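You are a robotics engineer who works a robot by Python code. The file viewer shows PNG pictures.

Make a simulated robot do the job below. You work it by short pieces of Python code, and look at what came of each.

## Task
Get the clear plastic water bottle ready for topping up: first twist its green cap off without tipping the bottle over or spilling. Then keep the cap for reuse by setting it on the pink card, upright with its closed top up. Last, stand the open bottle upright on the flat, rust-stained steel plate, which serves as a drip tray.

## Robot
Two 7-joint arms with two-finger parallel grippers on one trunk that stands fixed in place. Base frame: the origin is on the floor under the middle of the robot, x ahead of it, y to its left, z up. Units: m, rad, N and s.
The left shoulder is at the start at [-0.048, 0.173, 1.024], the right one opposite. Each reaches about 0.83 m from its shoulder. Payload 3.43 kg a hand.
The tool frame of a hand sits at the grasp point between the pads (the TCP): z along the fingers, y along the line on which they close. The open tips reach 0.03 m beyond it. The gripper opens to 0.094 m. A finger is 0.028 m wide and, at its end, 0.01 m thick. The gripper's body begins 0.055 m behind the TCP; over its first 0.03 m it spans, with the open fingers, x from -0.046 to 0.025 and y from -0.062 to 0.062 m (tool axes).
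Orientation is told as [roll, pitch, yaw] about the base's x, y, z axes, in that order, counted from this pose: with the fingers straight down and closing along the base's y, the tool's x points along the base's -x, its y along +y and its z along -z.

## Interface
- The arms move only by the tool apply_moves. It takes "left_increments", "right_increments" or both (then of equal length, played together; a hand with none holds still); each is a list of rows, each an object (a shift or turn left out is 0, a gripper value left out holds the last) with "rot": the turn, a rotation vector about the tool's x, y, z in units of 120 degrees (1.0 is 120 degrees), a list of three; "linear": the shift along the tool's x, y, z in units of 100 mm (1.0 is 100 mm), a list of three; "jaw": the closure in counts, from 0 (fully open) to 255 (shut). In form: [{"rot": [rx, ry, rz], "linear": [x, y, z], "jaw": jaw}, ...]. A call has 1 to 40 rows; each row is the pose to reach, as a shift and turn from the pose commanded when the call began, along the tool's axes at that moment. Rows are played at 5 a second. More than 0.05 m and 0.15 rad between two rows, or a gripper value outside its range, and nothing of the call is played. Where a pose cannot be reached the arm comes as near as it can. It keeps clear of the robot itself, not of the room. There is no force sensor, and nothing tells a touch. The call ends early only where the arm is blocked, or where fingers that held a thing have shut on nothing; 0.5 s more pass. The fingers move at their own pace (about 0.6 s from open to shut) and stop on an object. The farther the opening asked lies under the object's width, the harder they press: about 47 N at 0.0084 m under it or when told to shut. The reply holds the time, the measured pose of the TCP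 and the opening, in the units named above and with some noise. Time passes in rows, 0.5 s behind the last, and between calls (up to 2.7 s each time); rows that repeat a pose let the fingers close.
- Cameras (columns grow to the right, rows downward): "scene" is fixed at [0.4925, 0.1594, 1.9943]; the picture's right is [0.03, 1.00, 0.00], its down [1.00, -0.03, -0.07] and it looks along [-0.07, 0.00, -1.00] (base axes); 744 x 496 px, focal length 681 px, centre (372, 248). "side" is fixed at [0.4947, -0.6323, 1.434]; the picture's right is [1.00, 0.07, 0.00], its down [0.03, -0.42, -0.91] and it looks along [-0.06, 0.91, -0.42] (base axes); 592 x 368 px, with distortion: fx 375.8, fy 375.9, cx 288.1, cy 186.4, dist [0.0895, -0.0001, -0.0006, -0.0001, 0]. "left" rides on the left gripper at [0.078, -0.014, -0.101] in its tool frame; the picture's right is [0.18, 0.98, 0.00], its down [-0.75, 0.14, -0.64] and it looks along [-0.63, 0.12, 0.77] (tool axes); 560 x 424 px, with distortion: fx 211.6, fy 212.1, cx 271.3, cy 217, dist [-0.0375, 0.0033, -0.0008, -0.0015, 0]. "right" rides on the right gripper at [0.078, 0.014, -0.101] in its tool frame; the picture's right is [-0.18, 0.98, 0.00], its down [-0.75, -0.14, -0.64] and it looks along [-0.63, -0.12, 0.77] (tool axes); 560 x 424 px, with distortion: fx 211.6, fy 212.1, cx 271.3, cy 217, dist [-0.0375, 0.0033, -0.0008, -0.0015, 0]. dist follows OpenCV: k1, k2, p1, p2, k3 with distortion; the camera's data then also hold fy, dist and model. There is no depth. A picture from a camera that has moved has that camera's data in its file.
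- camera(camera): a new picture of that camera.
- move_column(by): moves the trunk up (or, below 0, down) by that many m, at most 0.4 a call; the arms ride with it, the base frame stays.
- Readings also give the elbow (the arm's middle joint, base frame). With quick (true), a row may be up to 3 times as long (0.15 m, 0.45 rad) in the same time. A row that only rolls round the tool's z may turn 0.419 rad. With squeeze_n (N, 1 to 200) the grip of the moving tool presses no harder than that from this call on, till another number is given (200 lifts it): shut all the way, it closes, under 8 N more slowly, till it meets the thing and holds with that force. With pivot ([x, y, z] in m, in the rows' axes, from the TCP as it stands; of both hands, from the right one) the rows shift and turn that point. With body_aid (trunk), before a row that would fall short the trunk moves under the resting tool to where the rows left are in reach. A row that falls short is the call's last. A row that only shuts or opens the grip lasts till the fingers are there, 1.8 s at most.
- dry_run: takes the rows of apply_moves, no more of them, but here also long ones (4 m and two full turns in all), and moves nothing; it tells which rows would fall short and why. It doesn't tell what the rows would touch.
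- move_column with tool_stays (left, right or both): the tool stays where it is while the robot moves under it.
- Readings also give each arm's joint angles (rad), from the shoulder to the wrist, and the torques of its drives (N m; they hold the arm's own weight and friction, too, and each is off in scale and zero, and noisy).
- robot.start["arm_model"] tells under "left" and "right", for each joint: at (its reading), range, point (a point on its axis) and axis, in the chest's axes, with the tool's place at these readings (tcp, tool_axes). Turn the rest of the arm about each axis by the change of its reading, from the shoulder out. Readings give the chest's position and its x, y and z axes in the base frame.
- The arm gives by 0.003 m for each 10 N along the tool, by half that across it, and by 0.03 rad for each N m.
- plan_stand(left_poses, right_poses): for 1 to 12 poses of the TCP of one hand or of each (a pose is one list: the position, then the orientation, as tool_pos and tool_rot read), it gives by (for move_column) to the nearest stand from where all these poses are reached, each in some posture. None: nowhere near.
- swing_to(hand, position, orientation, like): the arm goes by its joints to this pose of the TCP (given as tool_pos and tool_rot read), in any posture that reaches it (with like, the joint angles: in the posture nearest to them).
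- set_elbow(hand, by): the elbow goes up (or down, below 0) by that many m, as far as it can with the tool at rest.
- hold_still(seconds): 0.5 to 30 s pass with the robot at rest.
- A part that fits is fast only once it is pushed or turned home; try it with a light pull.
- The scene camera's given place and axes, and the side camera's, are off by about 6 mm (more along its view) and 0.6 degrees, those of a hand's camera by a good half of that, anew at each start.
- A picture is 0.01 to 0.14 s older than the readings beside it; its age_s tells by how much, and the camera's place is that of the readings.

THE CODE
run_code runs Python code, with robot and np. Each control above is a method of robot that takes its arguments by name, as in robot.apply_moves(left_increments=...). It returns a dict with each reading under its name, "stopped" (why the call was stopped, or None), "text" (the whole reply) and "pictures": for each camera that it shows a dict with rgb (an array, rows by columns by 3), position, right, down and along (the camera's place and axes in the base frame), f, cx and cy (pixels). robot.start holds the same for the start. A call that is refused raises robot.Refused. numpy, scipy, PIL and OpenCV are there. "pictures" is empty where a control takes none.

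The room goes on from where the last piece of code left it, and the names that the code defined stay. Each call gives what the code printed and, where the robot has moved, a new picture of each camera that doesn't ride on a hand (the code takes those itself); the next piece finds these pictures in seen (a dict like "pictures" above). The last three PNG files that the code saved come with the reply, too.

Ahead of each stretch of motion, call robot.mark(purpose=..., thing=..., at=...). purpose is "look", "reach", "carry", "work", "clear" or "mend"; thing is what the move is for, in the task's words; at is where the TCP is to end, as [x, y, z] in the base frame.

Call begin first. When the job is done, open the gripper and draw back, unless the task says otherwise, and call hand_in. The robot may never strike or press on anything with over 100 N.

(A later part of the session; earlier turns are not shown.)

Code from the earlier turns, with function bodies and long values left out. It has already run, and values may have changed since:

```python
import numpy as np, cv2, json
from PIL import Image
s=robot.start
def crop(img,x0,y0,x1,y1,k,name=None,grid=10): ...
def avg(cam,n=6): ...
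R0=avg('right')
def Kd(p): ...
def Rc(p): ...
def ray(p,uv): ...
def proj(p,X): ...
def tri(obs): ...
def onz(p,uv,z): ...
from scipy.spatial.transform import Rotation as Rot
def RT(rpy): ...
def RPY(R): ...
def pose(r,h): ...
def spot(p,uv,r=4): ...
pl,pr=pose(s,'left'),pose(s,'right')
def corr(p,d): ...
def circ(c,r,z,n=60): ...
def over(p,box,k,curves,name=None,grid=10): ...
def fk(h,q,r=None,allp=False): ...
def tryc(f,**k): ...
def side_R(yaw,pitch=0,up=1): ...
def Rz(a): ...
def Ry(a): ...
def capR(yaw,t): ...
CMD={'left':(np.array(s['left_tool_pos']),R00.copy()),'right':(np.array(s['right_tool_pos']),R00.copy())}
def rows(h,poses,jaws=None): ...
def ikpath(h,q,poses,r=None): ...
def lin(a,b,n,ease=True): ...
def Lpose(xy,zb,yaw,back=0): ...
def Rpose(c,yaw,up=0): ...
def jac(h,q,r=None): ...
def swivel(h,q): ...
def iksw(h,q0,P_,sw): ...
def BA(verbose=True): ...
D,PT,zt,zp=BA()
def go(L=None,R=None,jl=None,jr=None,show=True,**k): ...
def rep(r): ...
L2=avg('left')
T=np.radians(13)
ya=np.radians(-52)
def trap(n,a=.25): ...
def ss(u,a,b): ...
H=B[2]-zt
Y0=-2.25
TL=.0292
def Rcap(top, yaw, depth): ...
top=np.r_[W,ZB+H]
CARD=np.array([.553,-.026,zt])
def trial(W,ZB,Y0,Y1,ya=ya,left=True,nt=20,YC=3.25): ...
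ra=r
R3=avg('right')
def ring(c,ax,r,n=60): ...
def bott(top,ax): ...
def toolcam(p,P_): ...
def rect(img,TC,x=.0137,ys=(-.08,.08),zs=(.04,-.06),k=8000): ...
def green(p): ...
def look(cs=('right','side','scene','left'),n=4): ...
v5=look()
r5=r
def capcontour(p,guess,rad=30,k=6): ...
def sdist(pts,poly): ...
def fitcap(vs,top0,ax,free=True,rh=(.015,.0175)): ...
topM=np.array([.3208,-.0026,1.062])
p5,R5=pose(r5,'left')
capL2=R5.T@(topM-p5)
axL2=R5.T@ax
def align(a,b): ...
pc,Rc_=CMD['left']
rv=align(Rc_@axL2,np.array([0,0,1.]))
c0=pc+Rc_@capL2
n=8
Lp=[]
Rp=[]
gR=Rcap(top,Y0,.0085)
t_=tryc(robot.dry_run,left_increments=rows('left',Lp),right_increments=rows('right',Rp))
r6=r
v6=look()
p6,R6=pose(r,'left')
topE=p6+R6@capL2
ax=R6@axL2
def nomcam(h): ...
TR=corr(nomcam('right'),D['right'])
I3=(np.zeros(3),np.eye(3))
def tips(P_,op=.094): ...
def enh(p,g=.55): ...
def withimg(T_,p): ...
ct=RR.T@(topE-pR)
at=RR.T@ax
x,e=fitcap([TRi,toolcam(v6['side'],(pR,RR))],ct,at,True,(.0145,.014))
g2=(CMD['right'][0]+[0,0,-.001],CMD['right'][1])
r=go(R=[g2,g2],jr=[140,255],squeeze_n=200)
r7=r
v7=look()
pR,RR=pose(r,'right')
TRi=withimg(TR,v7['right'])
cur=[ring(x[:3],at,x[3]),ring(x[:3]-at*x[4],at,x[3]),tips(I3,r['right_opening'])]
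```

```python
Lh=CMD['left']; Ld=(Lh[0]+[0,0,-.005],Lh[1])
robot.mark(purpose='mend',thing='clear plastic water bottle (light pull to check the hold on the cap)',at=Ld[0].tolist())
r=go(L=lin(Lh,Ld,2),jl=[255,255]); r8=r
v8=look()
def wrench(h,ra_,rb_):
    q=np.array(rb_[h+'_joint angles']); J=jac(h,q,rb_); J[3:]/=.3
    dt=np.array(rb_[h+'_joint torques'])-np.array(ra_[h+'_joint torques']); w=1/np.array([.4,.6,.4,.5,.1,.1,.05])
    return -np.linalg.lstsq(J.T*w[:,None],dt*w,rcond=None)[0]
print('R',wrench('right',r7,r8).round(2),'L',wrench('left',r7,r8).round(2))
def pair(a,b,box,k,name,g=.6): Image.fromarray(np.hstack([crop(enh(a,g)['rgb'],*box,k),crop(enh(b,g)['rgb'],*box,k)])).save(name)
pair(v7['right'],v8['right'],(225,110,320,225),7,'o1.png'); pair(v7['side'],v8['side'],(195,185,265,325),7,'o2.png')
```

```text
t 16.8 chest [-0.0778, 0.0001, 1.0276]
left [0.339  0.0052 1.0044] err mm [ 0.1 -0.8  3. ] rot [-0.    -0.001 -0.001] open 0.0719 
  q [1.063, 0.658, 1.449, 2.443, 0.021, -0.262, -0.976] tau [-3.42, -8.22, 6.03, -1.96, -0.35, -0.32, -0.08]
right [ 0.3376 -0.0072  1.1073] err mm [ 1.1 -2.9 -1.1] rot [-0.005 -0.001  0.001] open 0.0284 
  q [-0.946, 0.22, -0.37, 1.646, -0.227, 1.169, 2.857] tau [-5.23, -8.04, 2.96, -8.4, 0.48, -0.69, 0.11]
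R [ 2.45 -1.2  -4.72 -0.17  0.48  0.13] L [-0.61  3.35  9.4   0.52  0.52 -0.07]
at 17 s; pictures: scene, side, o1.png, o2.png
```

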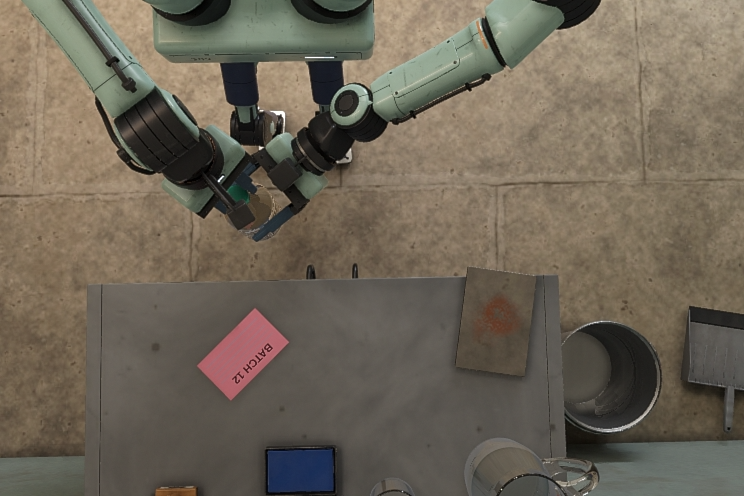

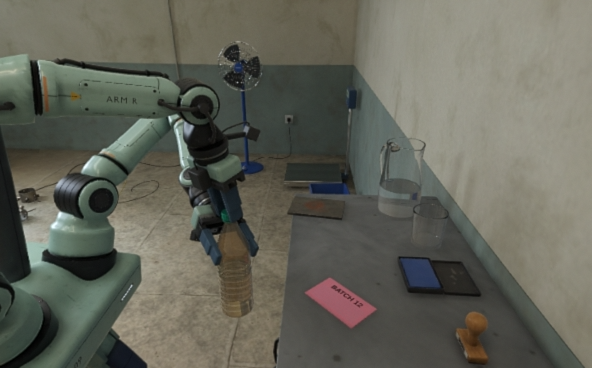

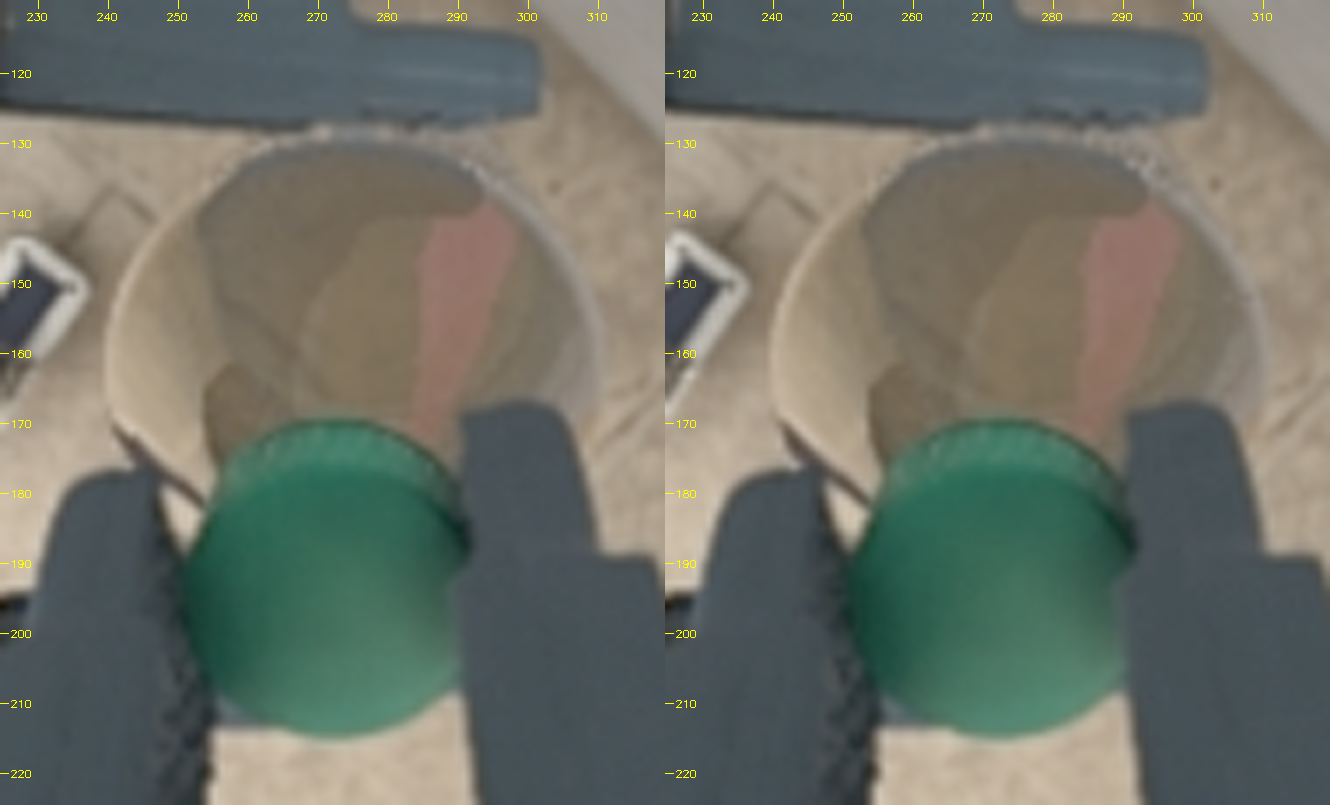

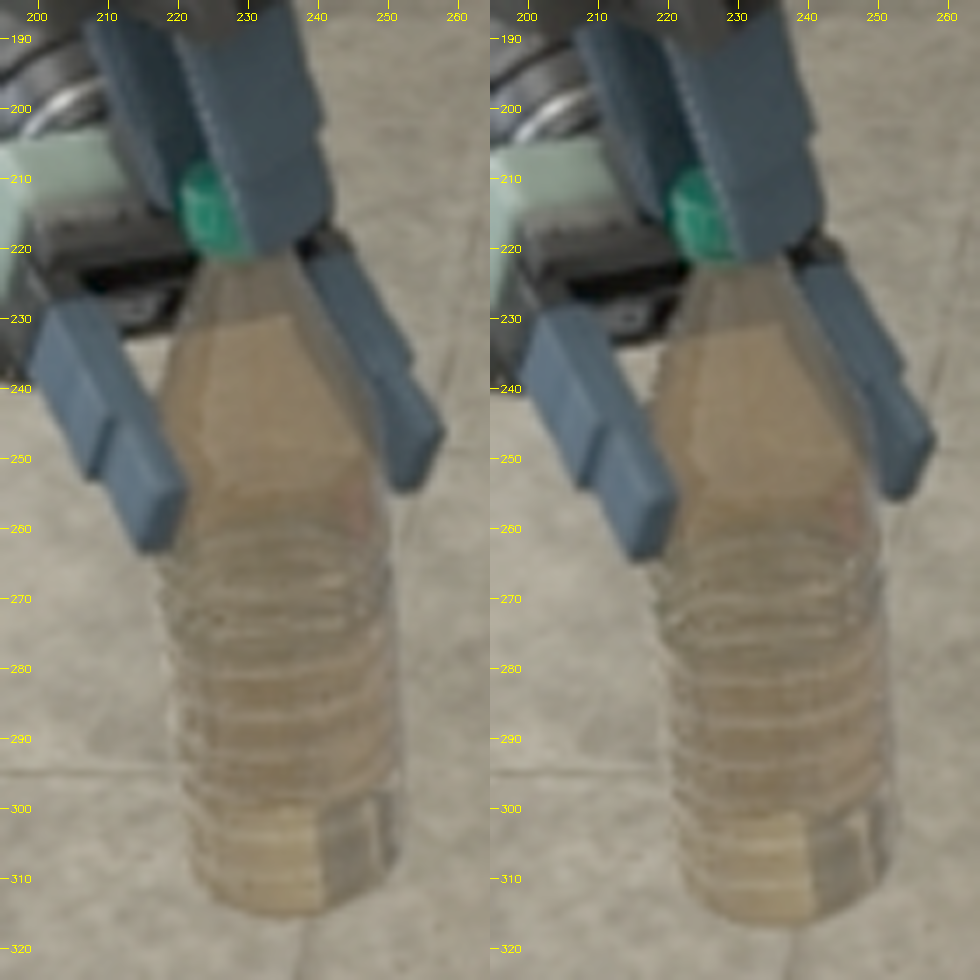

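```python
GH=.112
W2=np.array([.3395,-.0008]); ZB2=1.088-H
La=Lpose(W2,ZB2,ya)
path=[CMD['left']]+lin(CMD['left'],La,6)
t_=tryc(robot.dry_run,left_increments=rows('left',path)); print(t_); assert t_.startswith('every')
robot.mark(purpose='mend',thing='clear plastic water bottle',at=La[0].tolist())
r=go(L=path,jl=[0]*7); r9=r
v9=look(); pR,RR=pose(r,'right'); capR_t=np.array([-.0004,0,.021]); topE=pR+RR@capR_t; print(topE)
Z=np.array([0,0,1.]); cur=bott(topE,Z)
TLc=corr(nomcam('left'),D['left']); 
def basecam(T_,P_,pic):
    q=dict(T_); p,R=P_; q['position']=p+R@T_['position']; q['rgb']=pic['rgb']
    for k in('right','down','along'): q[k]=R@T_[k]
    return q
over(v9['side'],(190,170,280,325),7,cur+[tips(pose(r,'left'))],'o2.png');over(basecam(TLc,pose(r,'left'),v9['left']),(150,0,420,270),4,cur+[tips(pose(r,'left'))],'o1.png');
pair(v7['right'],v9['right'],(225,110,320,225),7,'o3.png')
pL,RL=pose(r,'left'); print('axis in left tool',RL.T@(np.r_[topE[:2],pL[2]]-pL)); print(wrench('right',r7,r9))
```

```text
every row is in reach
t 19.0 chest [-0.0778, -0.0, 1.0278]
left [0.3354 0.0012 0.9702] err mm [-1.1 -1.9  0.6] rot [ 0.001 -0.002 -0.001] open 0.0937 
  q [1.016, 0.89, 1.299, 2.51, -0.211, -0.494, -1.182] tau [-2.93, -9.37, 6.74, -0.55, -0.44, -0.5, -0.01]
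right [ 0.3393 -0.0045  1.1086] err mm [ 2.8 -0.2  0.2] rot [0.001 0.    0.003] open 0.0284 
  q [-0.946, 0.22, -0.368, 1.644, -0.223, 1.169, 2.855] tau [-4.39, -8.48, 2.26, -8.27, 0.18, -0.45, 0.09]
[ 0.342  -0.0011  1.0881]
axis in left tool [-0.0012  0.0038  0.0057]
[ 2.5832  1.1599 -4.5494 -0.2521  0.4953  0.1034]
at 19 s; pictures: scene, side, o2.png, o1.png, o3.png
```

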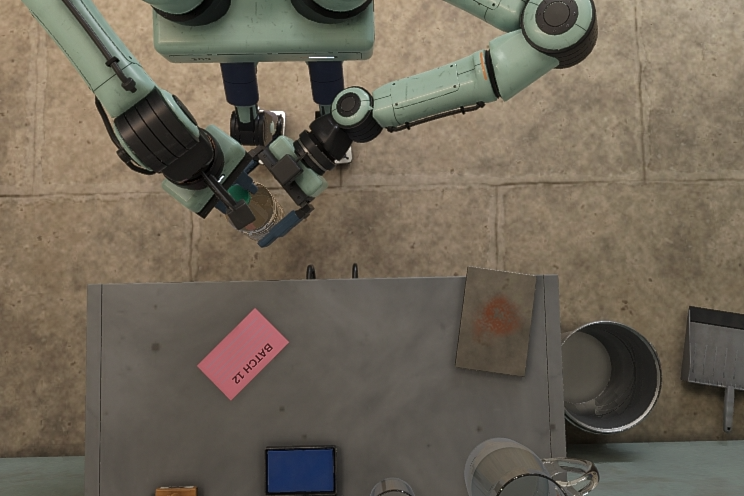

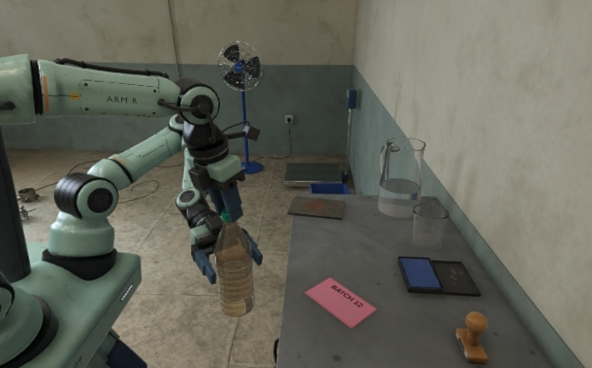

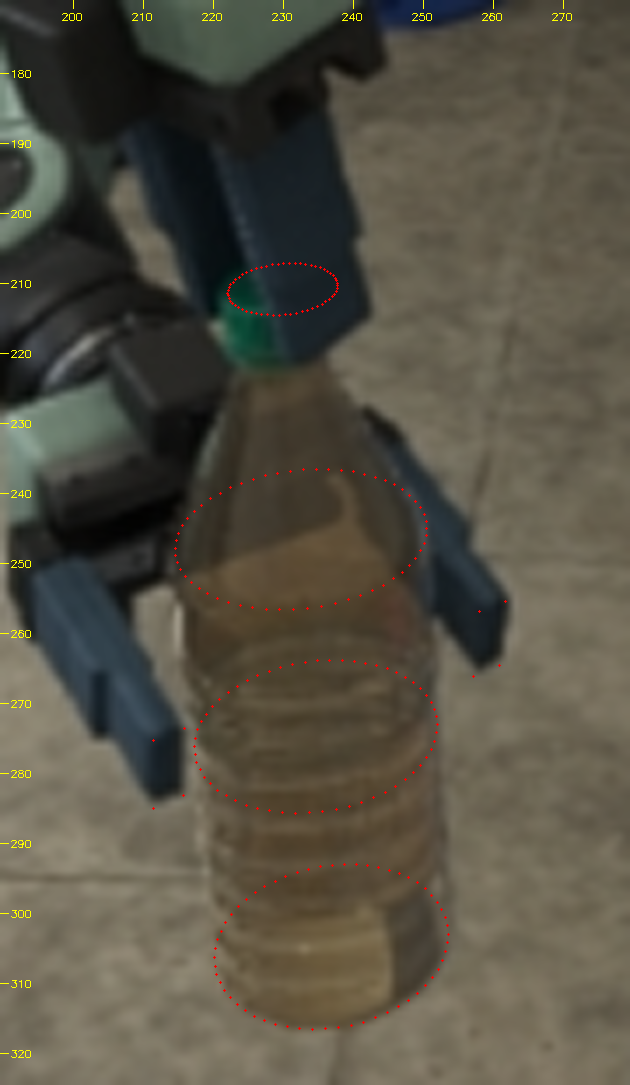

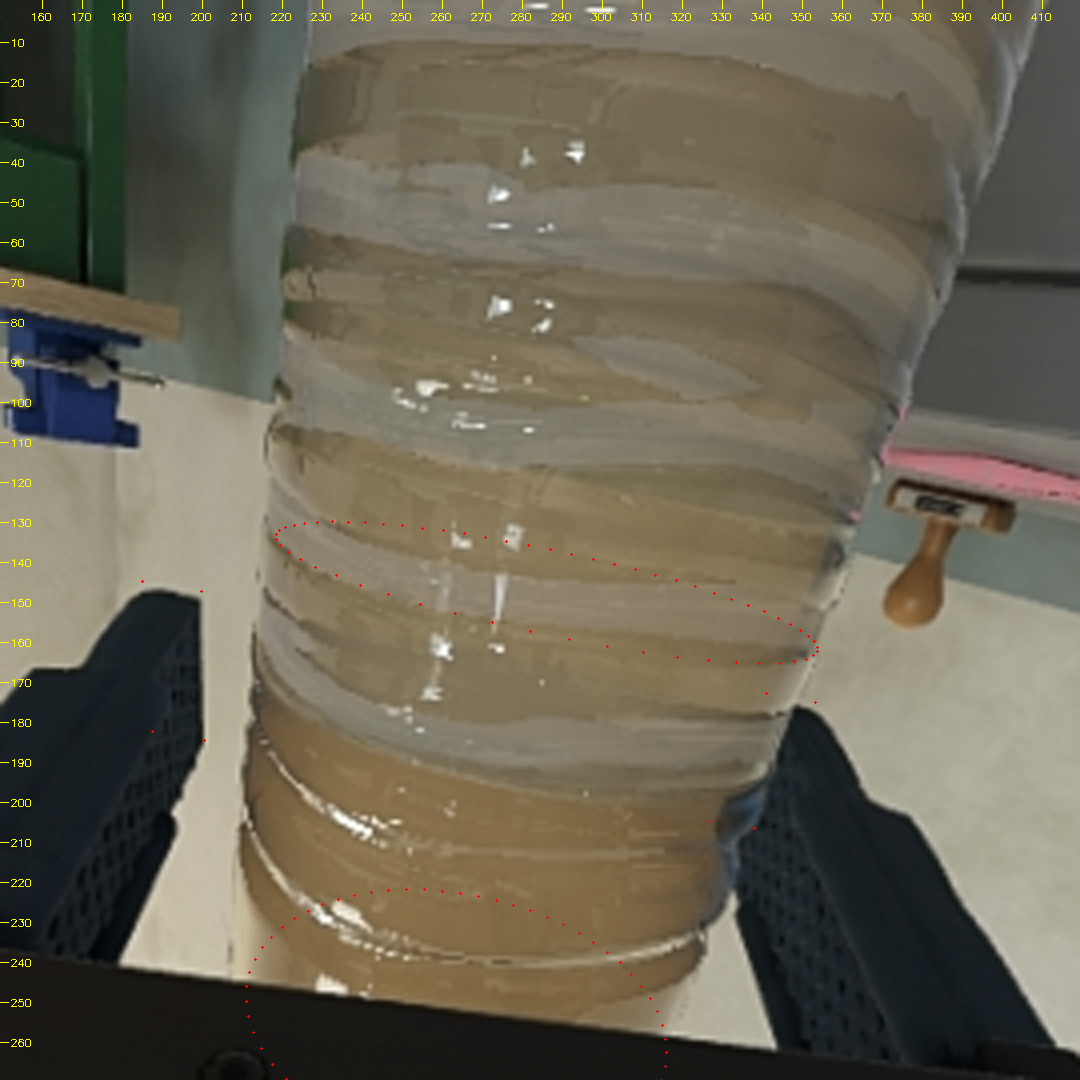

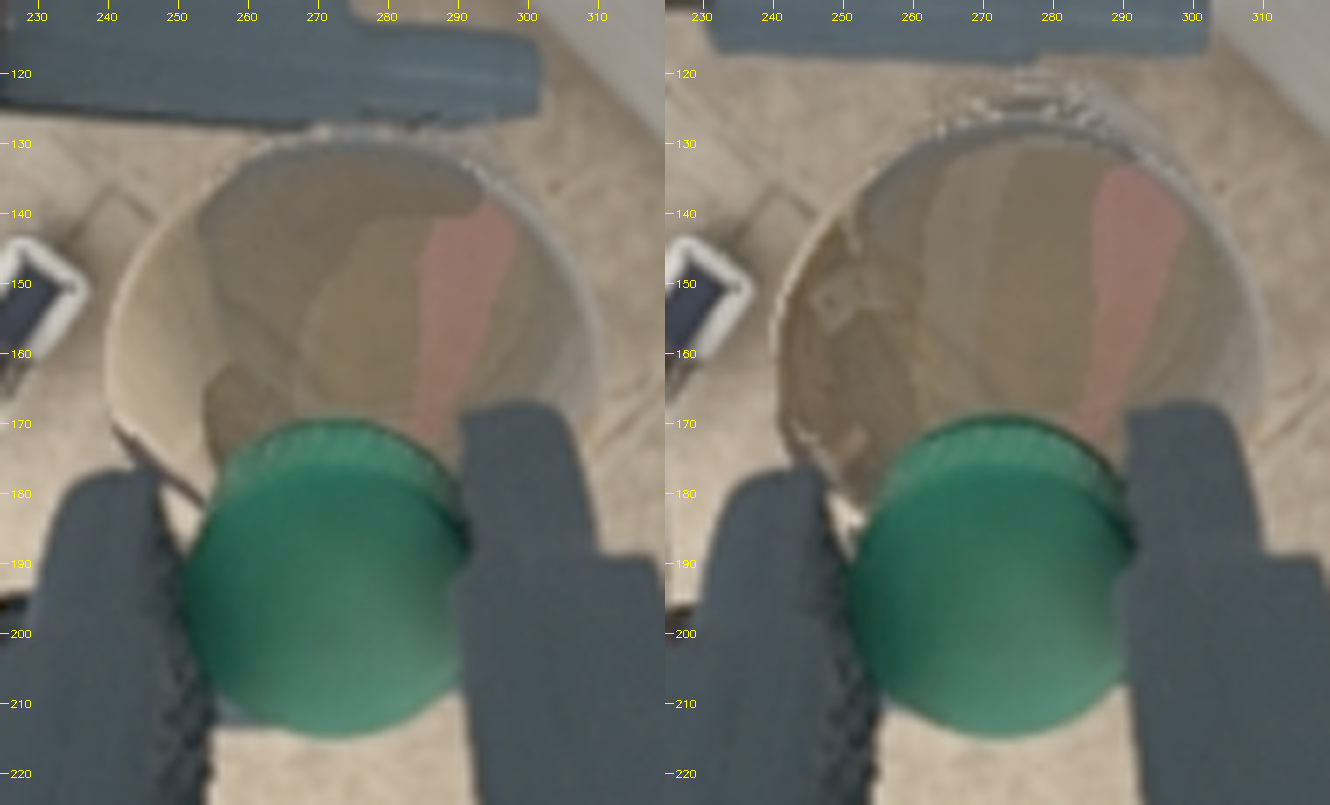

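```python
Lb=(La[0]+La[1][:,1]*.002,La[1])
robot.mark(purpose='mend',thing='clear plastic water bottle',at=Lb[0].tolist())
r=go(L=[Lb,Lb,Lb],jl=[20,45,255]); r10=r
v10=look(); pR,RR=pose(r,'right'); topE=pR+RR@capR_t; print(topE)
cur=bott(topE,Z)
over(v10['side'],(190,170,280,325),7,cur+[tips(pose(r,'left'),r['left_opening'])],'o2.png');
pair(L2,v10['left'],(170,0,420,270),3,'o1.png',1)
pair(v9['right'],v10['right'],(225,110,320,225),7,'o3.png')
pL,RL=pose(r,'left'); print('axis in left tool',RL.T@(np.r_[topE[:2],pL[2]]-pL)); print(wrench('right',r9,r10))
```

```text
t 20.8 chest [-0.0777, 0.0001, 1.0278]
left [0.3379 0.0037 0.9686] err mm [-0.2 -0.6 -1. ] rot [ 0.002 -0.003  0.002] open 0.0729 
  q [1.018, 0.89, 1.297, 2.506, -0.215, -0.49, -1.182] tau [-2.78, -9.45, 5.83, -0.91, -0.39, -0.37, -0.03]
right [ 0.3394 -0.0044  1.1081] err mm [ 2.9 -0.1 -0.3] rot [0.001 0.    0.002] open 0.0284 
  q [-0.946, 0.22, -0.368, 1.646, -0.222, 1.169, 2.857] tau [-4.54, -8.48, 2.26, -8.41, 0.11, -0.57, 0.05]
[ 0.3421 -0.001   1.0876]
axis in left tool [-0.0013  0.0004  0.0062]
[-0.2256 -0.2138 -0.0838  0.0309  0.0905 -0.0201]
at 21 s; pictures: scene, side, o2.png, o1.png, o3.png
```

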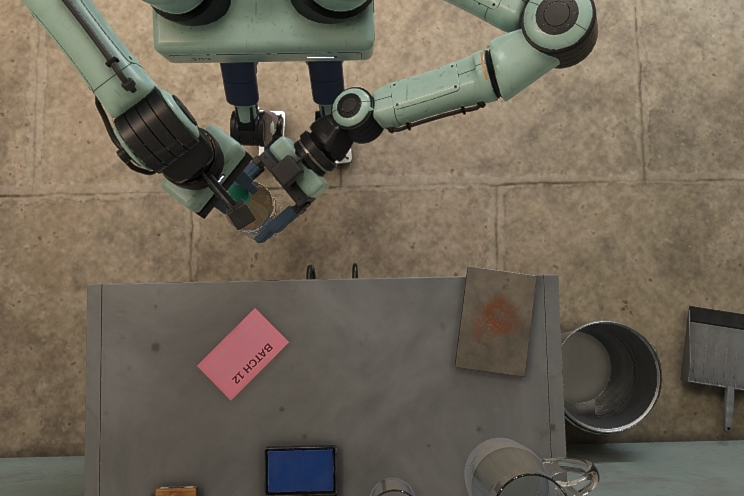

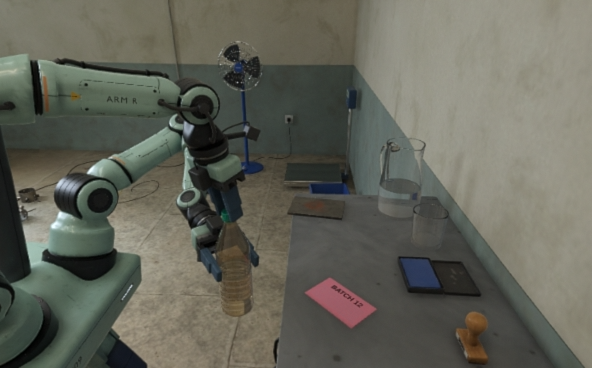

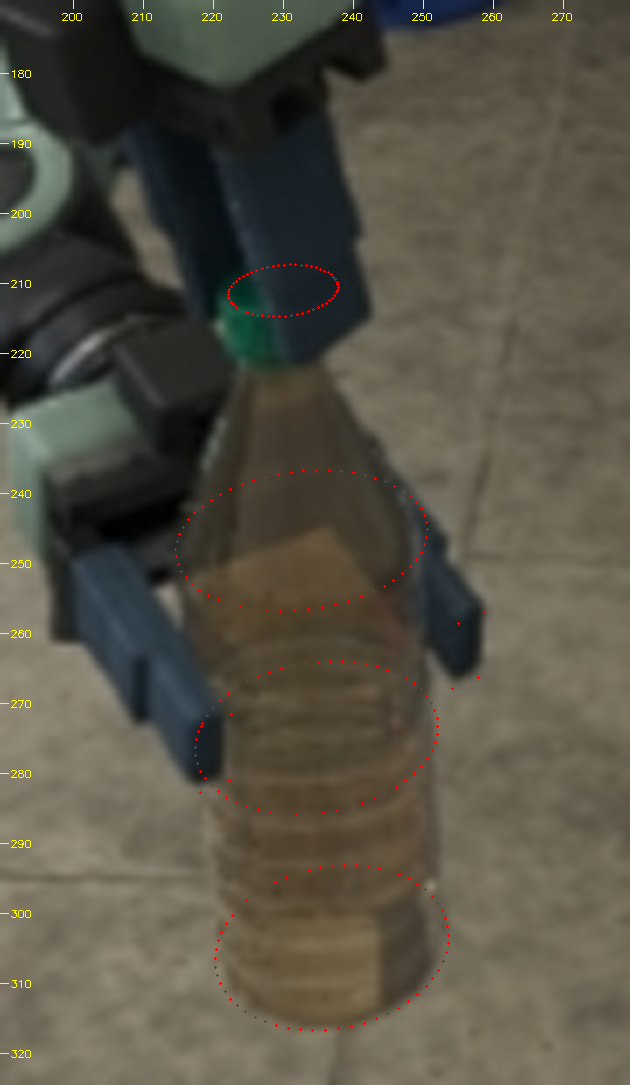

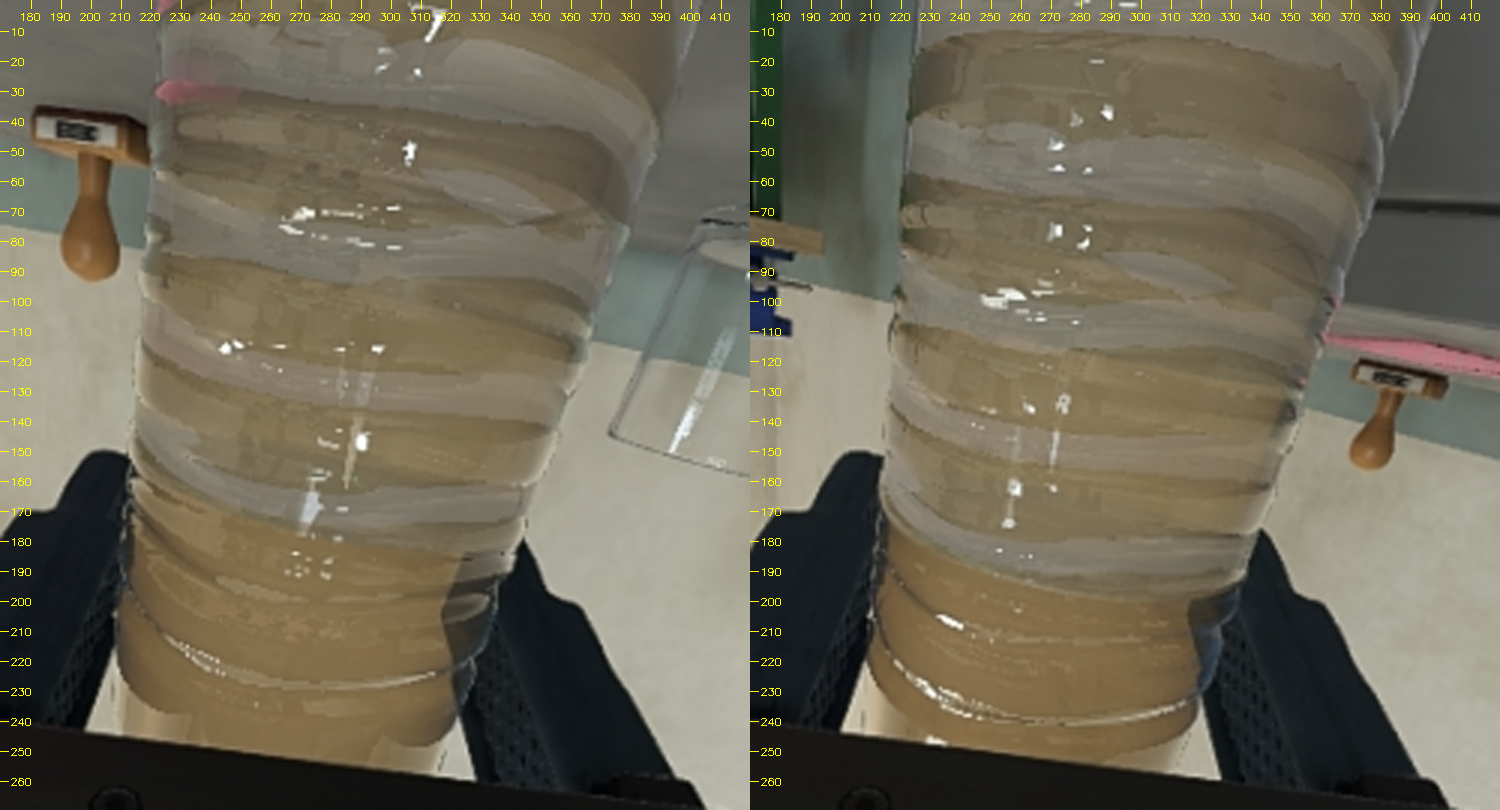

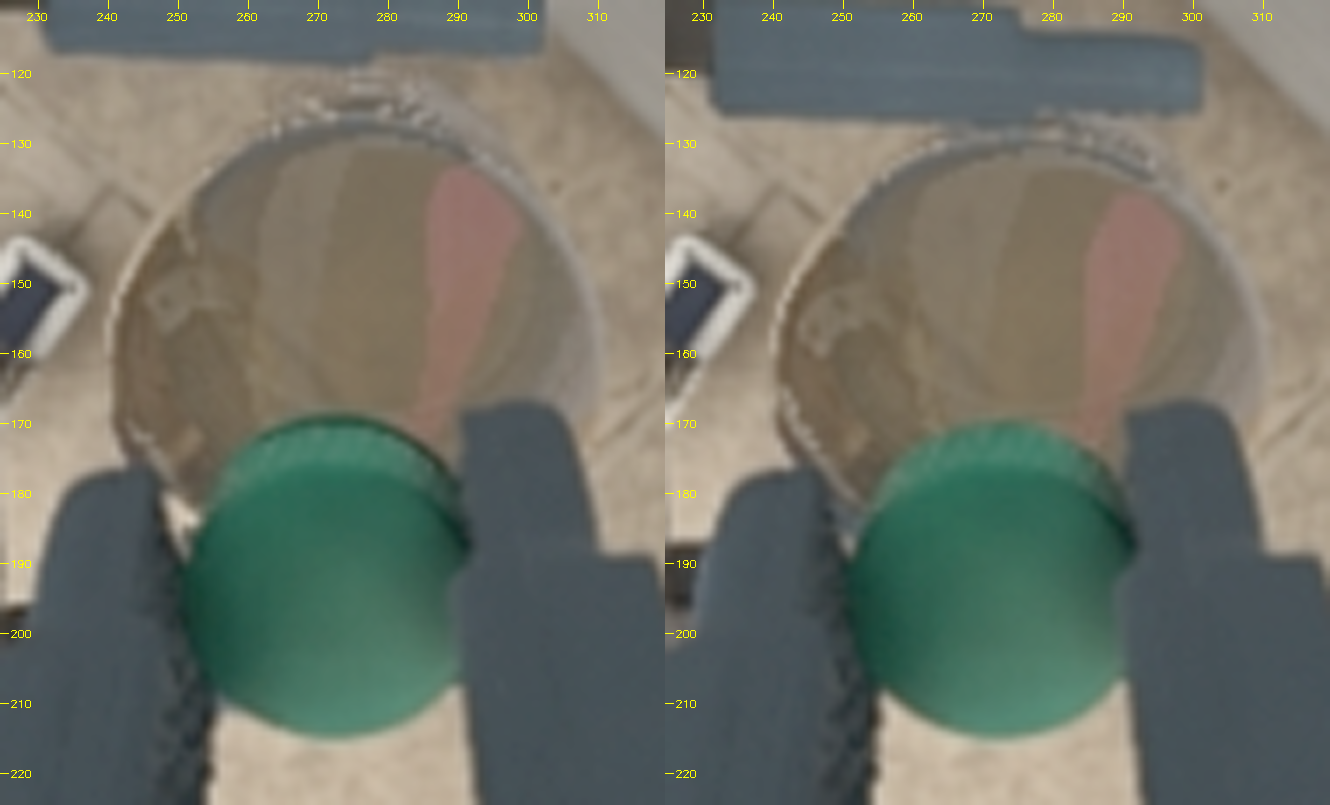

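```python
def twist(y0,y1,c0,c1,n,a=.25):
    out=[]
    for k in trap(n,a):
        R=capR(y0+(y1-y0)*k,T); out.append((c0+(c1-c0)*k-R@capR_t,R))
    return out
c0=CMD['right'][0]+CMD['right'][1]@capR_t; c1=np.array([.341,-.0006,c0[2]+.0003]); print(c0,c1)
YA=Y0+1.05
Rp=twist(Y0,YA,c0,c1,10); Lp=lin(CMD['left'],(CMD['left'][0]+[0,0,.003],CMD['left'][1]),2); Lp+= [Lp[-1]]*8
t_=tryc(robot.dry_run,left_increments=rows('left',Lp),right_increments=rows('right',Rp)); print(t_); assert t_.startswith('every')
robot.mark(purpose='work',thing='green cap',at=Rp[-1][0].tolist())
r=go(L=Lp,R=Rp,jl=[255]*10,jr=[255]*10); r11=r
v11=look(); pR,RR=pose(r,'right'); topE=pR+RR@capR_t; print(topE)
def rel(r):
    pR,RR=pose(r,'right');pL,RL=pose(r,'left'); return RL.T@(pR+RR@capR_t-pL)
print(rel(r10),rel(r11)); print(wrench('left',r10,r11))
pair(v10['side'],v11['side'],(190,170,280,325),6,'o2.png',.8)
pair(v10['left'],v11['left'],(170,0,420,270),3,'o1.png',1)
pair(v10['right'],v11['right'],(225,110,320,225),7,'o3.png')
```

```text
[ 0.3392 -0.001   1.0878] [ 0.341  -0.0006  1.0881]
every row is in reach
t 23.3 chest [-0.0777, 0.0001, 1.0278]
left [0.3388 0.0063 0.9713] err mm [ 0.7  2.  -1.3] rot [0.001 0.002 0.006] open 0.0728 
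  q [1.025, 0.887, 1.306, 2.506, -0.209, -0.485, -1.175] tau [-4.27, -9.88, 9.59, -0.57, -1.13, -0.67, -0.07]
right [ 0.3435 -0.0049  1.1095] err mm [ 0.9 -0.3  0.8] rot [-0.004  0.005 -0.004] open 0.0284 
  q [-0.723, 0.337, -0.216, 1.436, -0.072, 1.414, 1.712] tau [-4.28, -8.39, 1.95, -6.53, 0.42, -0.23, -0.03]
[ 0.3418 -0.0009  1.0889]
[-0.1177  0.0009 -0.0185] [-0.1166 -0.0022 -0.0173]
[  2.4162  -0.8427 -10.5584  -0.4041  -0.2799   0.0353]
at 23 s; pictures: scene, side, o2.png, o1.png, o3.png
```

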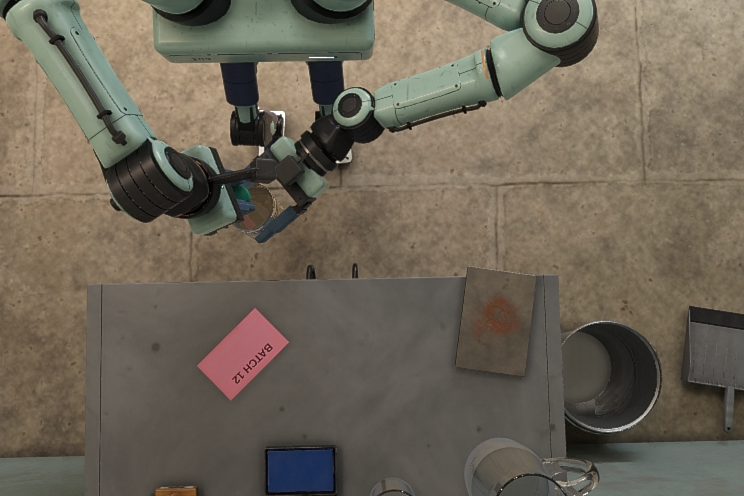

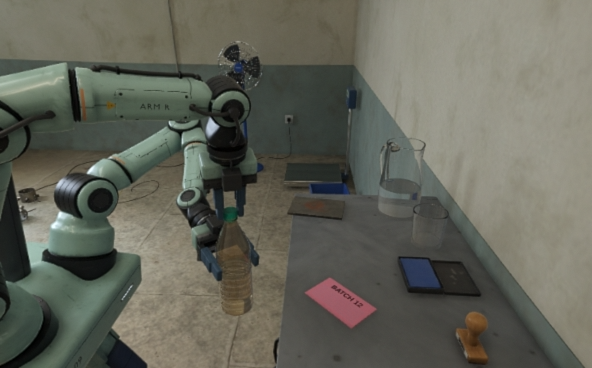

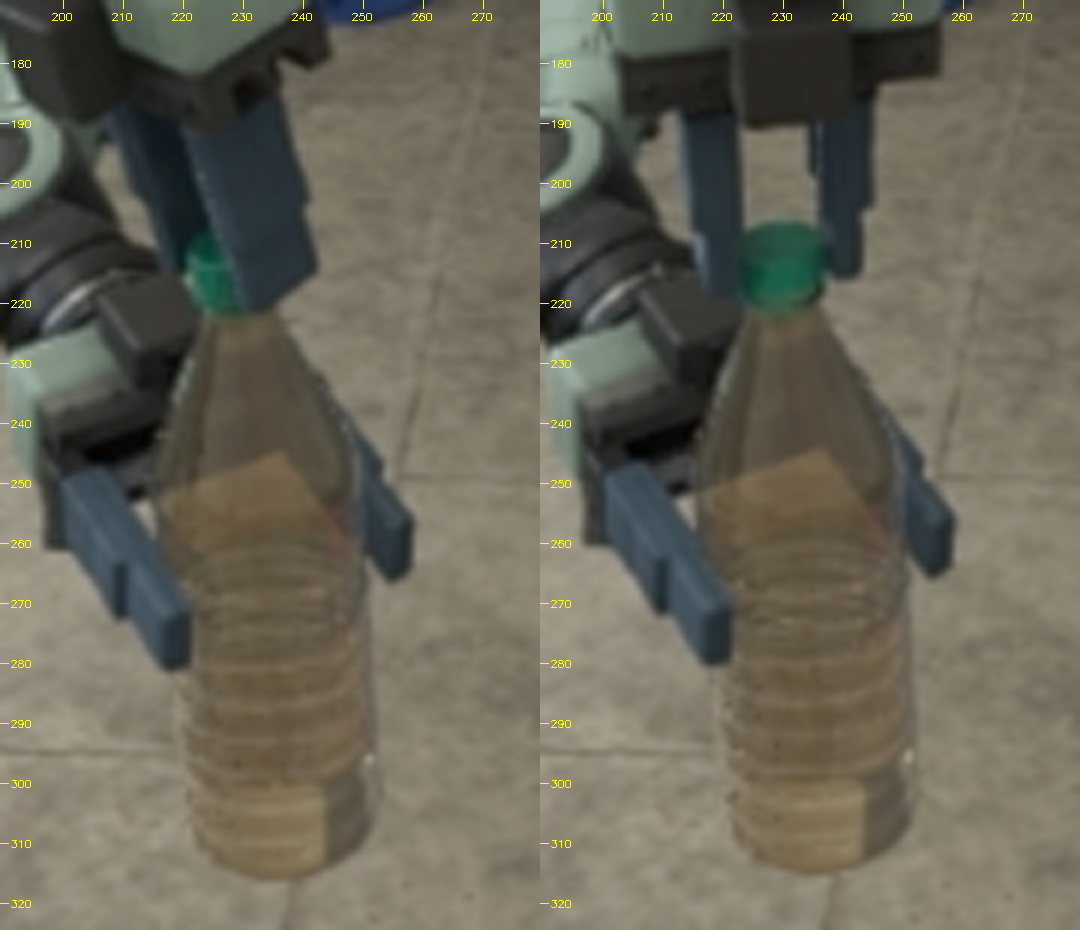

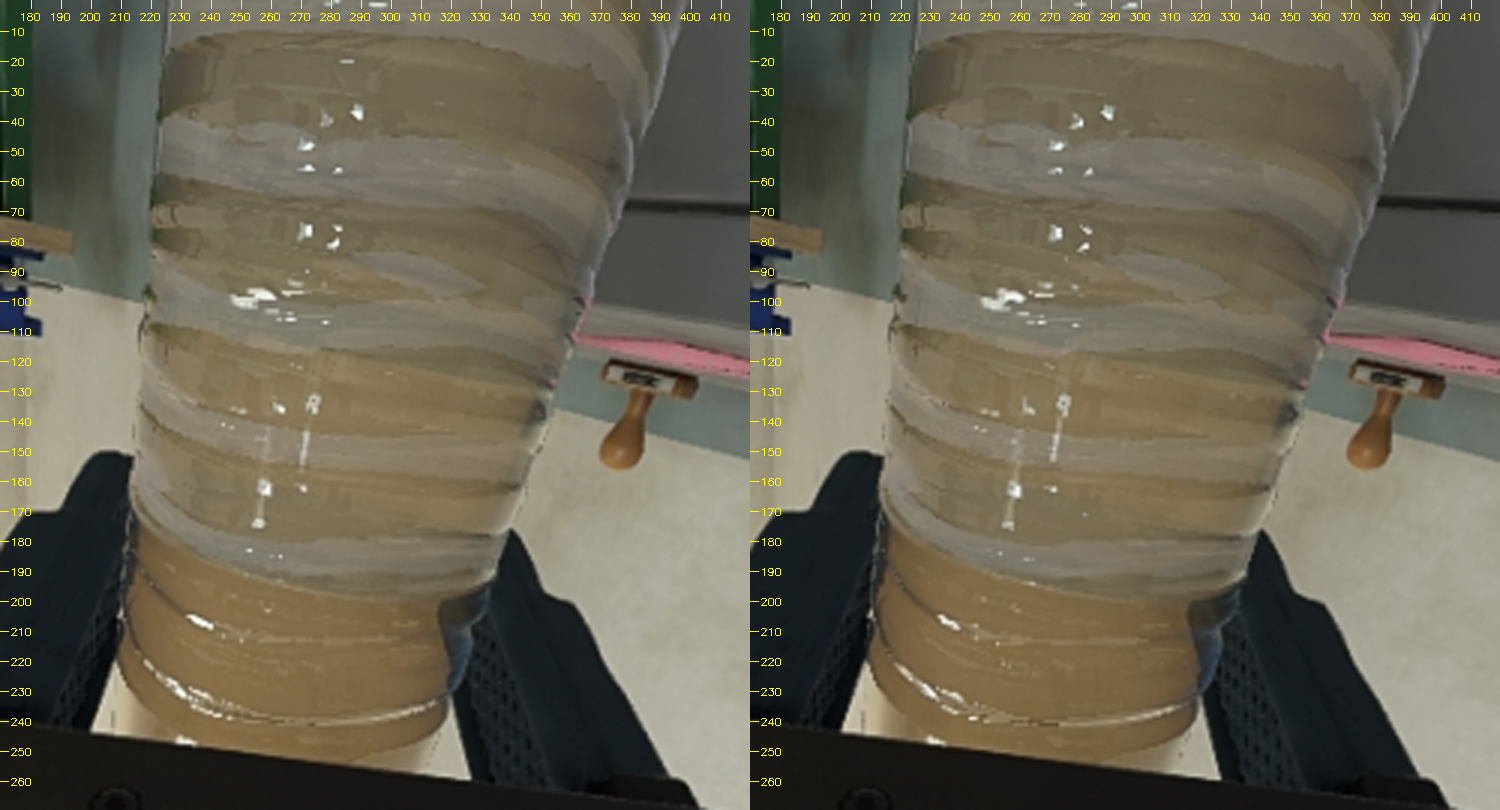

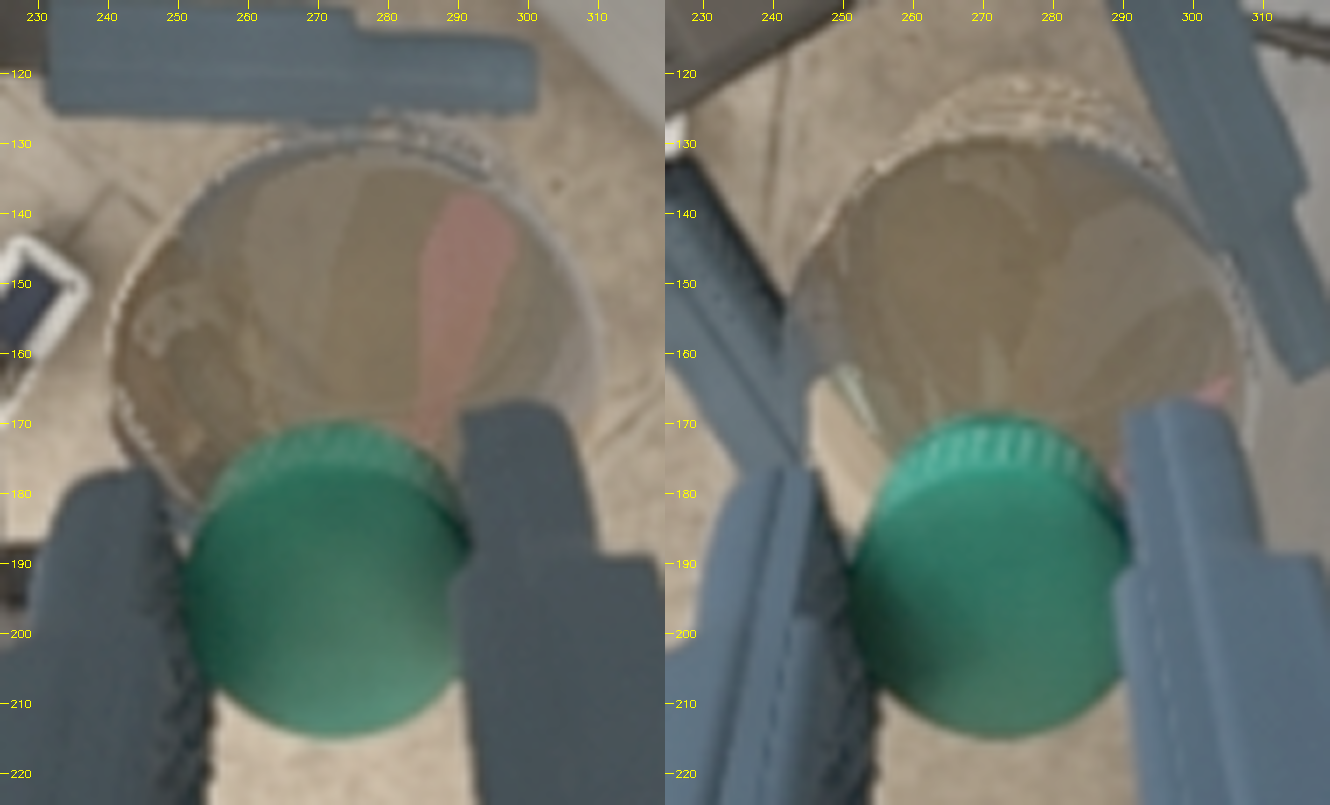

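```python
c2=c1+[.0005,.0005,.0035]
def Rat(c,yaw): R=capR(yaw,T); return (np.array(c)-R@capR_t,R)
for Y1 in (3.6,3.5,3.35,3.2):
    Rp=twist(YA,Y1,c1,c2,36,.09)
    ex=[Rat(c2+[0,0,.025],Y1),Rat(c2+[.08,-.03,0],3.3),Rat(CARD+[-.01,0,.06],3.25),Rat(CARD+[0,0,.013],3.25)]
    print(Y1,tryc(robot.dry_run,right_increments=rows('right',Rp+ex)))
print(np.diff(trap(36,.09)).max()*(3.6-YA))
```

```text
3.6 right hand would fall short: row 24, 25, 26, 27, 28 (row 24: joint 6, 7 at its end (1 is at the shoulder); short by 0.001 m and 0.663 rad; another posture of the arm reaches the last pose; with body_aid the robot looks for a place from which the rows are in reach)
3.5 right hand would fall short: row 24, 25, 26, 27, 28, 29 (row 24: joint 6, 7 at its end (1 is at the shoulder); short by 0.001 m and 0.733 rad; another posture of the arm reaches the last pose; with body_aid the robot looks for a place from which the rows are in reach)
3.35 right hand would fall short: row 25, 26, 27, 28, 29 (row 25: joint 6, 7 at its end (1 is at the shoulder); short by 0.002 m and 0.698 rad; another posture of the arm reaches the last pose; with body_aid the robot looks for a place from which the rows are in reach)
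3.2 right hand would fall short: row 26, 27, 28, 29, 30 (row 26: joint 6, 7 at its end (1 is at the shoulder); short by 0.001 m and 0.681 rad; another posture of the arm reaches the last pose; with body_aid the robot looks for a place from which the rows are in reach)
0.14652014652014705
at 23 s; pictures: scene, side
```

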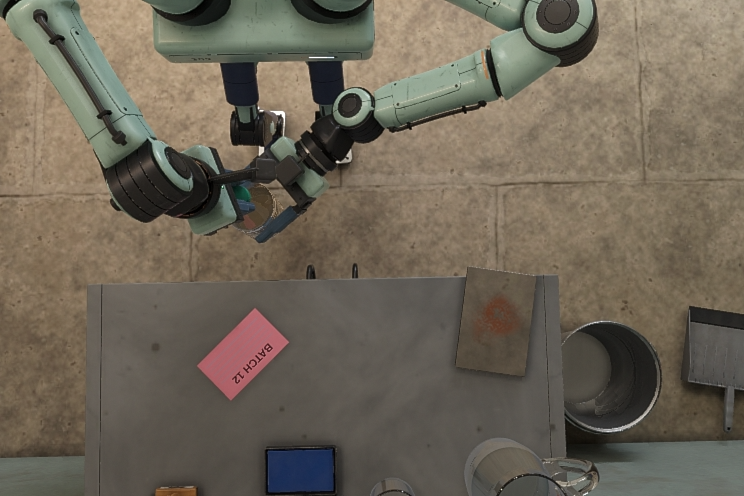

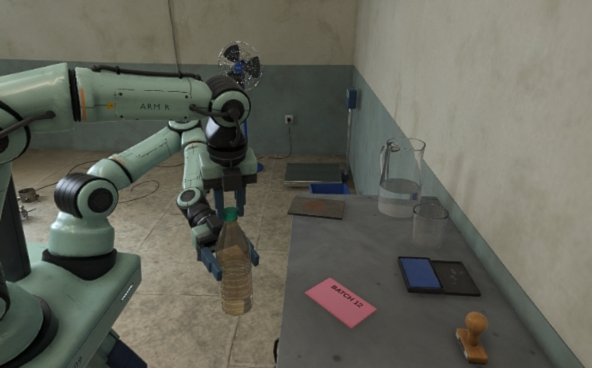

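```python
def rows(h,poses,jaws=None):
    p0,R0=CMD[h]; out=[]; prev=np.zeros(3)
    for i,(p,R) in enumerate(poses):
        v=Rot.from_matrix(R0.T@R).as_rotvec(); a=np.linalg.norm(v)
        if a>1e-6:
            v2=v*(1-2*np.pi/a)
            if np.linalg.norm(v2-prev)<np.linalg.norm(v-prev): v=v2
        prev=v
        d={'linear':(R0.T@(p-p0)/.1).tolist(),'rot':(v/(2*np.pi/3)).tolist()}
        if jaws is not None and jaws[i] is not None: d['jaw']=int(round(jaws[i]))
        out.append(d)
    return out
for Y1 in (3.75,3.6,3.4):
    Rp=twist(YA,Y1,c1,c2,36,.09)
    ex=[Rat(c2+[0,0,.025],Y1),Rat(c2+[.08,-.03,0],3.4),Rat(CARD+[-.01,0,.06],3.25),Rat(CARD+[0,0,.013],3.25)]
    print(Y1,tryc(robot.dry_run,right_increments=rows('right',Rp+ex)))
print(ikpath('right',r['right_joint angles'],twist(YA,3.7,c1,c2,12,.09)).round(2))
```

```text
3.75 every row is in reach
3.6 every row is in reach
3.4 every row is in reach
[[-0.69  0.37 -0.18  1.39 -0.07  1.47  1.51  0.  ]
 [-0.65  0.44 -0.11  1.29 -0.11  1.6   1.1   0.  ]
 [-0.62  0.5  -0.04  1.21 -0.19  1.7   0.7   0.  ]
 [-0.62  0.54  0.03  1.17 -0.3   1.76  0.31  0.  ]
 [-0.62  0.54  0.11  1.19 -0.42  1.77 -0.08  0.  ]
 [-0.61  0.52  0.18  1.26 -0.53  1.74 -0.46  0.  ]
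 [-0.58  0.47  0.26  1.35 -0.61  1.67 -0.84  0.  ]
 [-0.53  0.41  0.34  1.46 -0.67  1.57 -1.23  0.  ]
 [-0.46  0.34  0.41  1.55 -0.69  1.46 -1.65  0.  ]
 [-0.36  0.28  0.48  1.62 -0.65  1.35 -2.1   0.  ]
 [-0.26  0.25  0.54  1.65 -0.58  1.27 -2.6   0.  ]
 [-0.21  0.24  0.57  1.64 -0.53  1.25 -2.84  0.  ]]
at 23 s; pictures: scene, side
```

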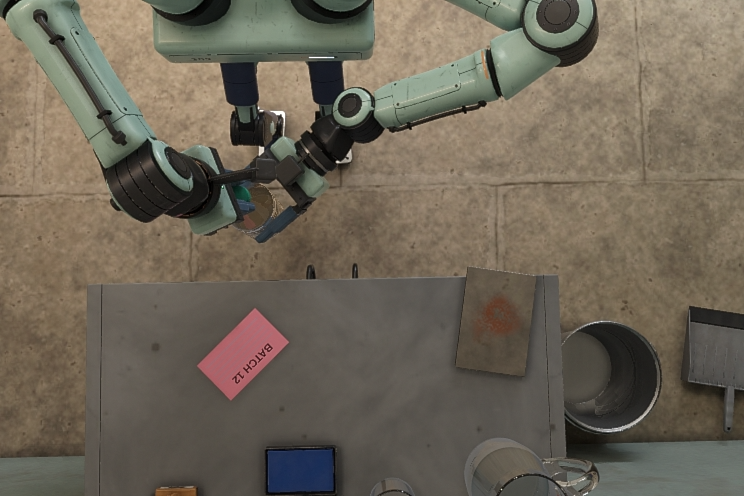

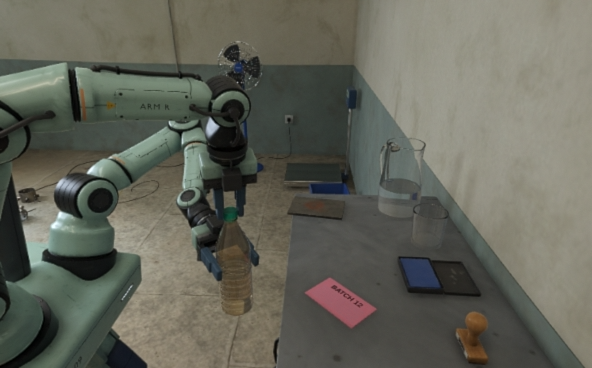

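```python
Y1=3.65
Rp=twist(YA,Y1,c1,c2,38,.1)
Rp=[(p+np.array([0,0,.004*ss(i,33,37)]),R) for i,(p,R) in enumerate(Rp)]
t_=tryc(robot.dry_run,right_increments=rows('right',Rp)); print(t_); assert t_.startswith('every')
robot.mark(purpose='work',thing='green cap',at=Rp[-1][0].tolist())
r=go(R=Rp,jr=[255]*len(Rp)); r12=r
v12=look()
print(rel(r10),rel(r11),rel(r12)); print(wrench('left',r10,r12),wrench('left',r11,r12))
pair(v11['side'],v12['side'],(205,185,255,245),14,'o2.png',.7)
pair(v11['left'],v12['left'],(170,0,420,270),3,'o1.png',1)
pair(v11['right'],v12['right'],(225,110,320,225),7,'o3.png')
```

```text
every row is in reach
t 31.3 chest [-0.0777, 0.0001, 1.0278]
left [0.3365 0.0049 0.9712] err mm [-1.6  0.6 -1.4] rot [ 0.003 -0.001  0.001] open 0.0728 
  q [1.023, 0.883, 1.306, 2.506, -0.209, -0.483, -1.176] tau [-3.32, -9.67, 8.24, -0.91, -0.83, -0.79, 0.03]
right [ 0.3391 -0.0024  1.1169] err mm [ 1.4 -0.2  0.7] rot [-0.001  0.002 -0.005] open 0.0284 
  q [-0.229, 0.241, 0.559, 1.635, -0.541, 1.267, -2.784] tau [-3.51, -9.19, 3.22, -6.75, 0.03, -0.15, 0.03]
[-0.1177  0.0009 -0.0185] [-0.1166 -0.0022 -0.0173] [-0.124   0.0022 -0.0183]
[ 1.8685 -1.7741 -6.9241 -0.0636 -0.1142 -0.0601] [-0.5921 -0.8882  3.6446  0.3359  0.1618 -0.1005]
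at 31 s; pictures: scene, side, o2.png, o1.png, o3.png
```

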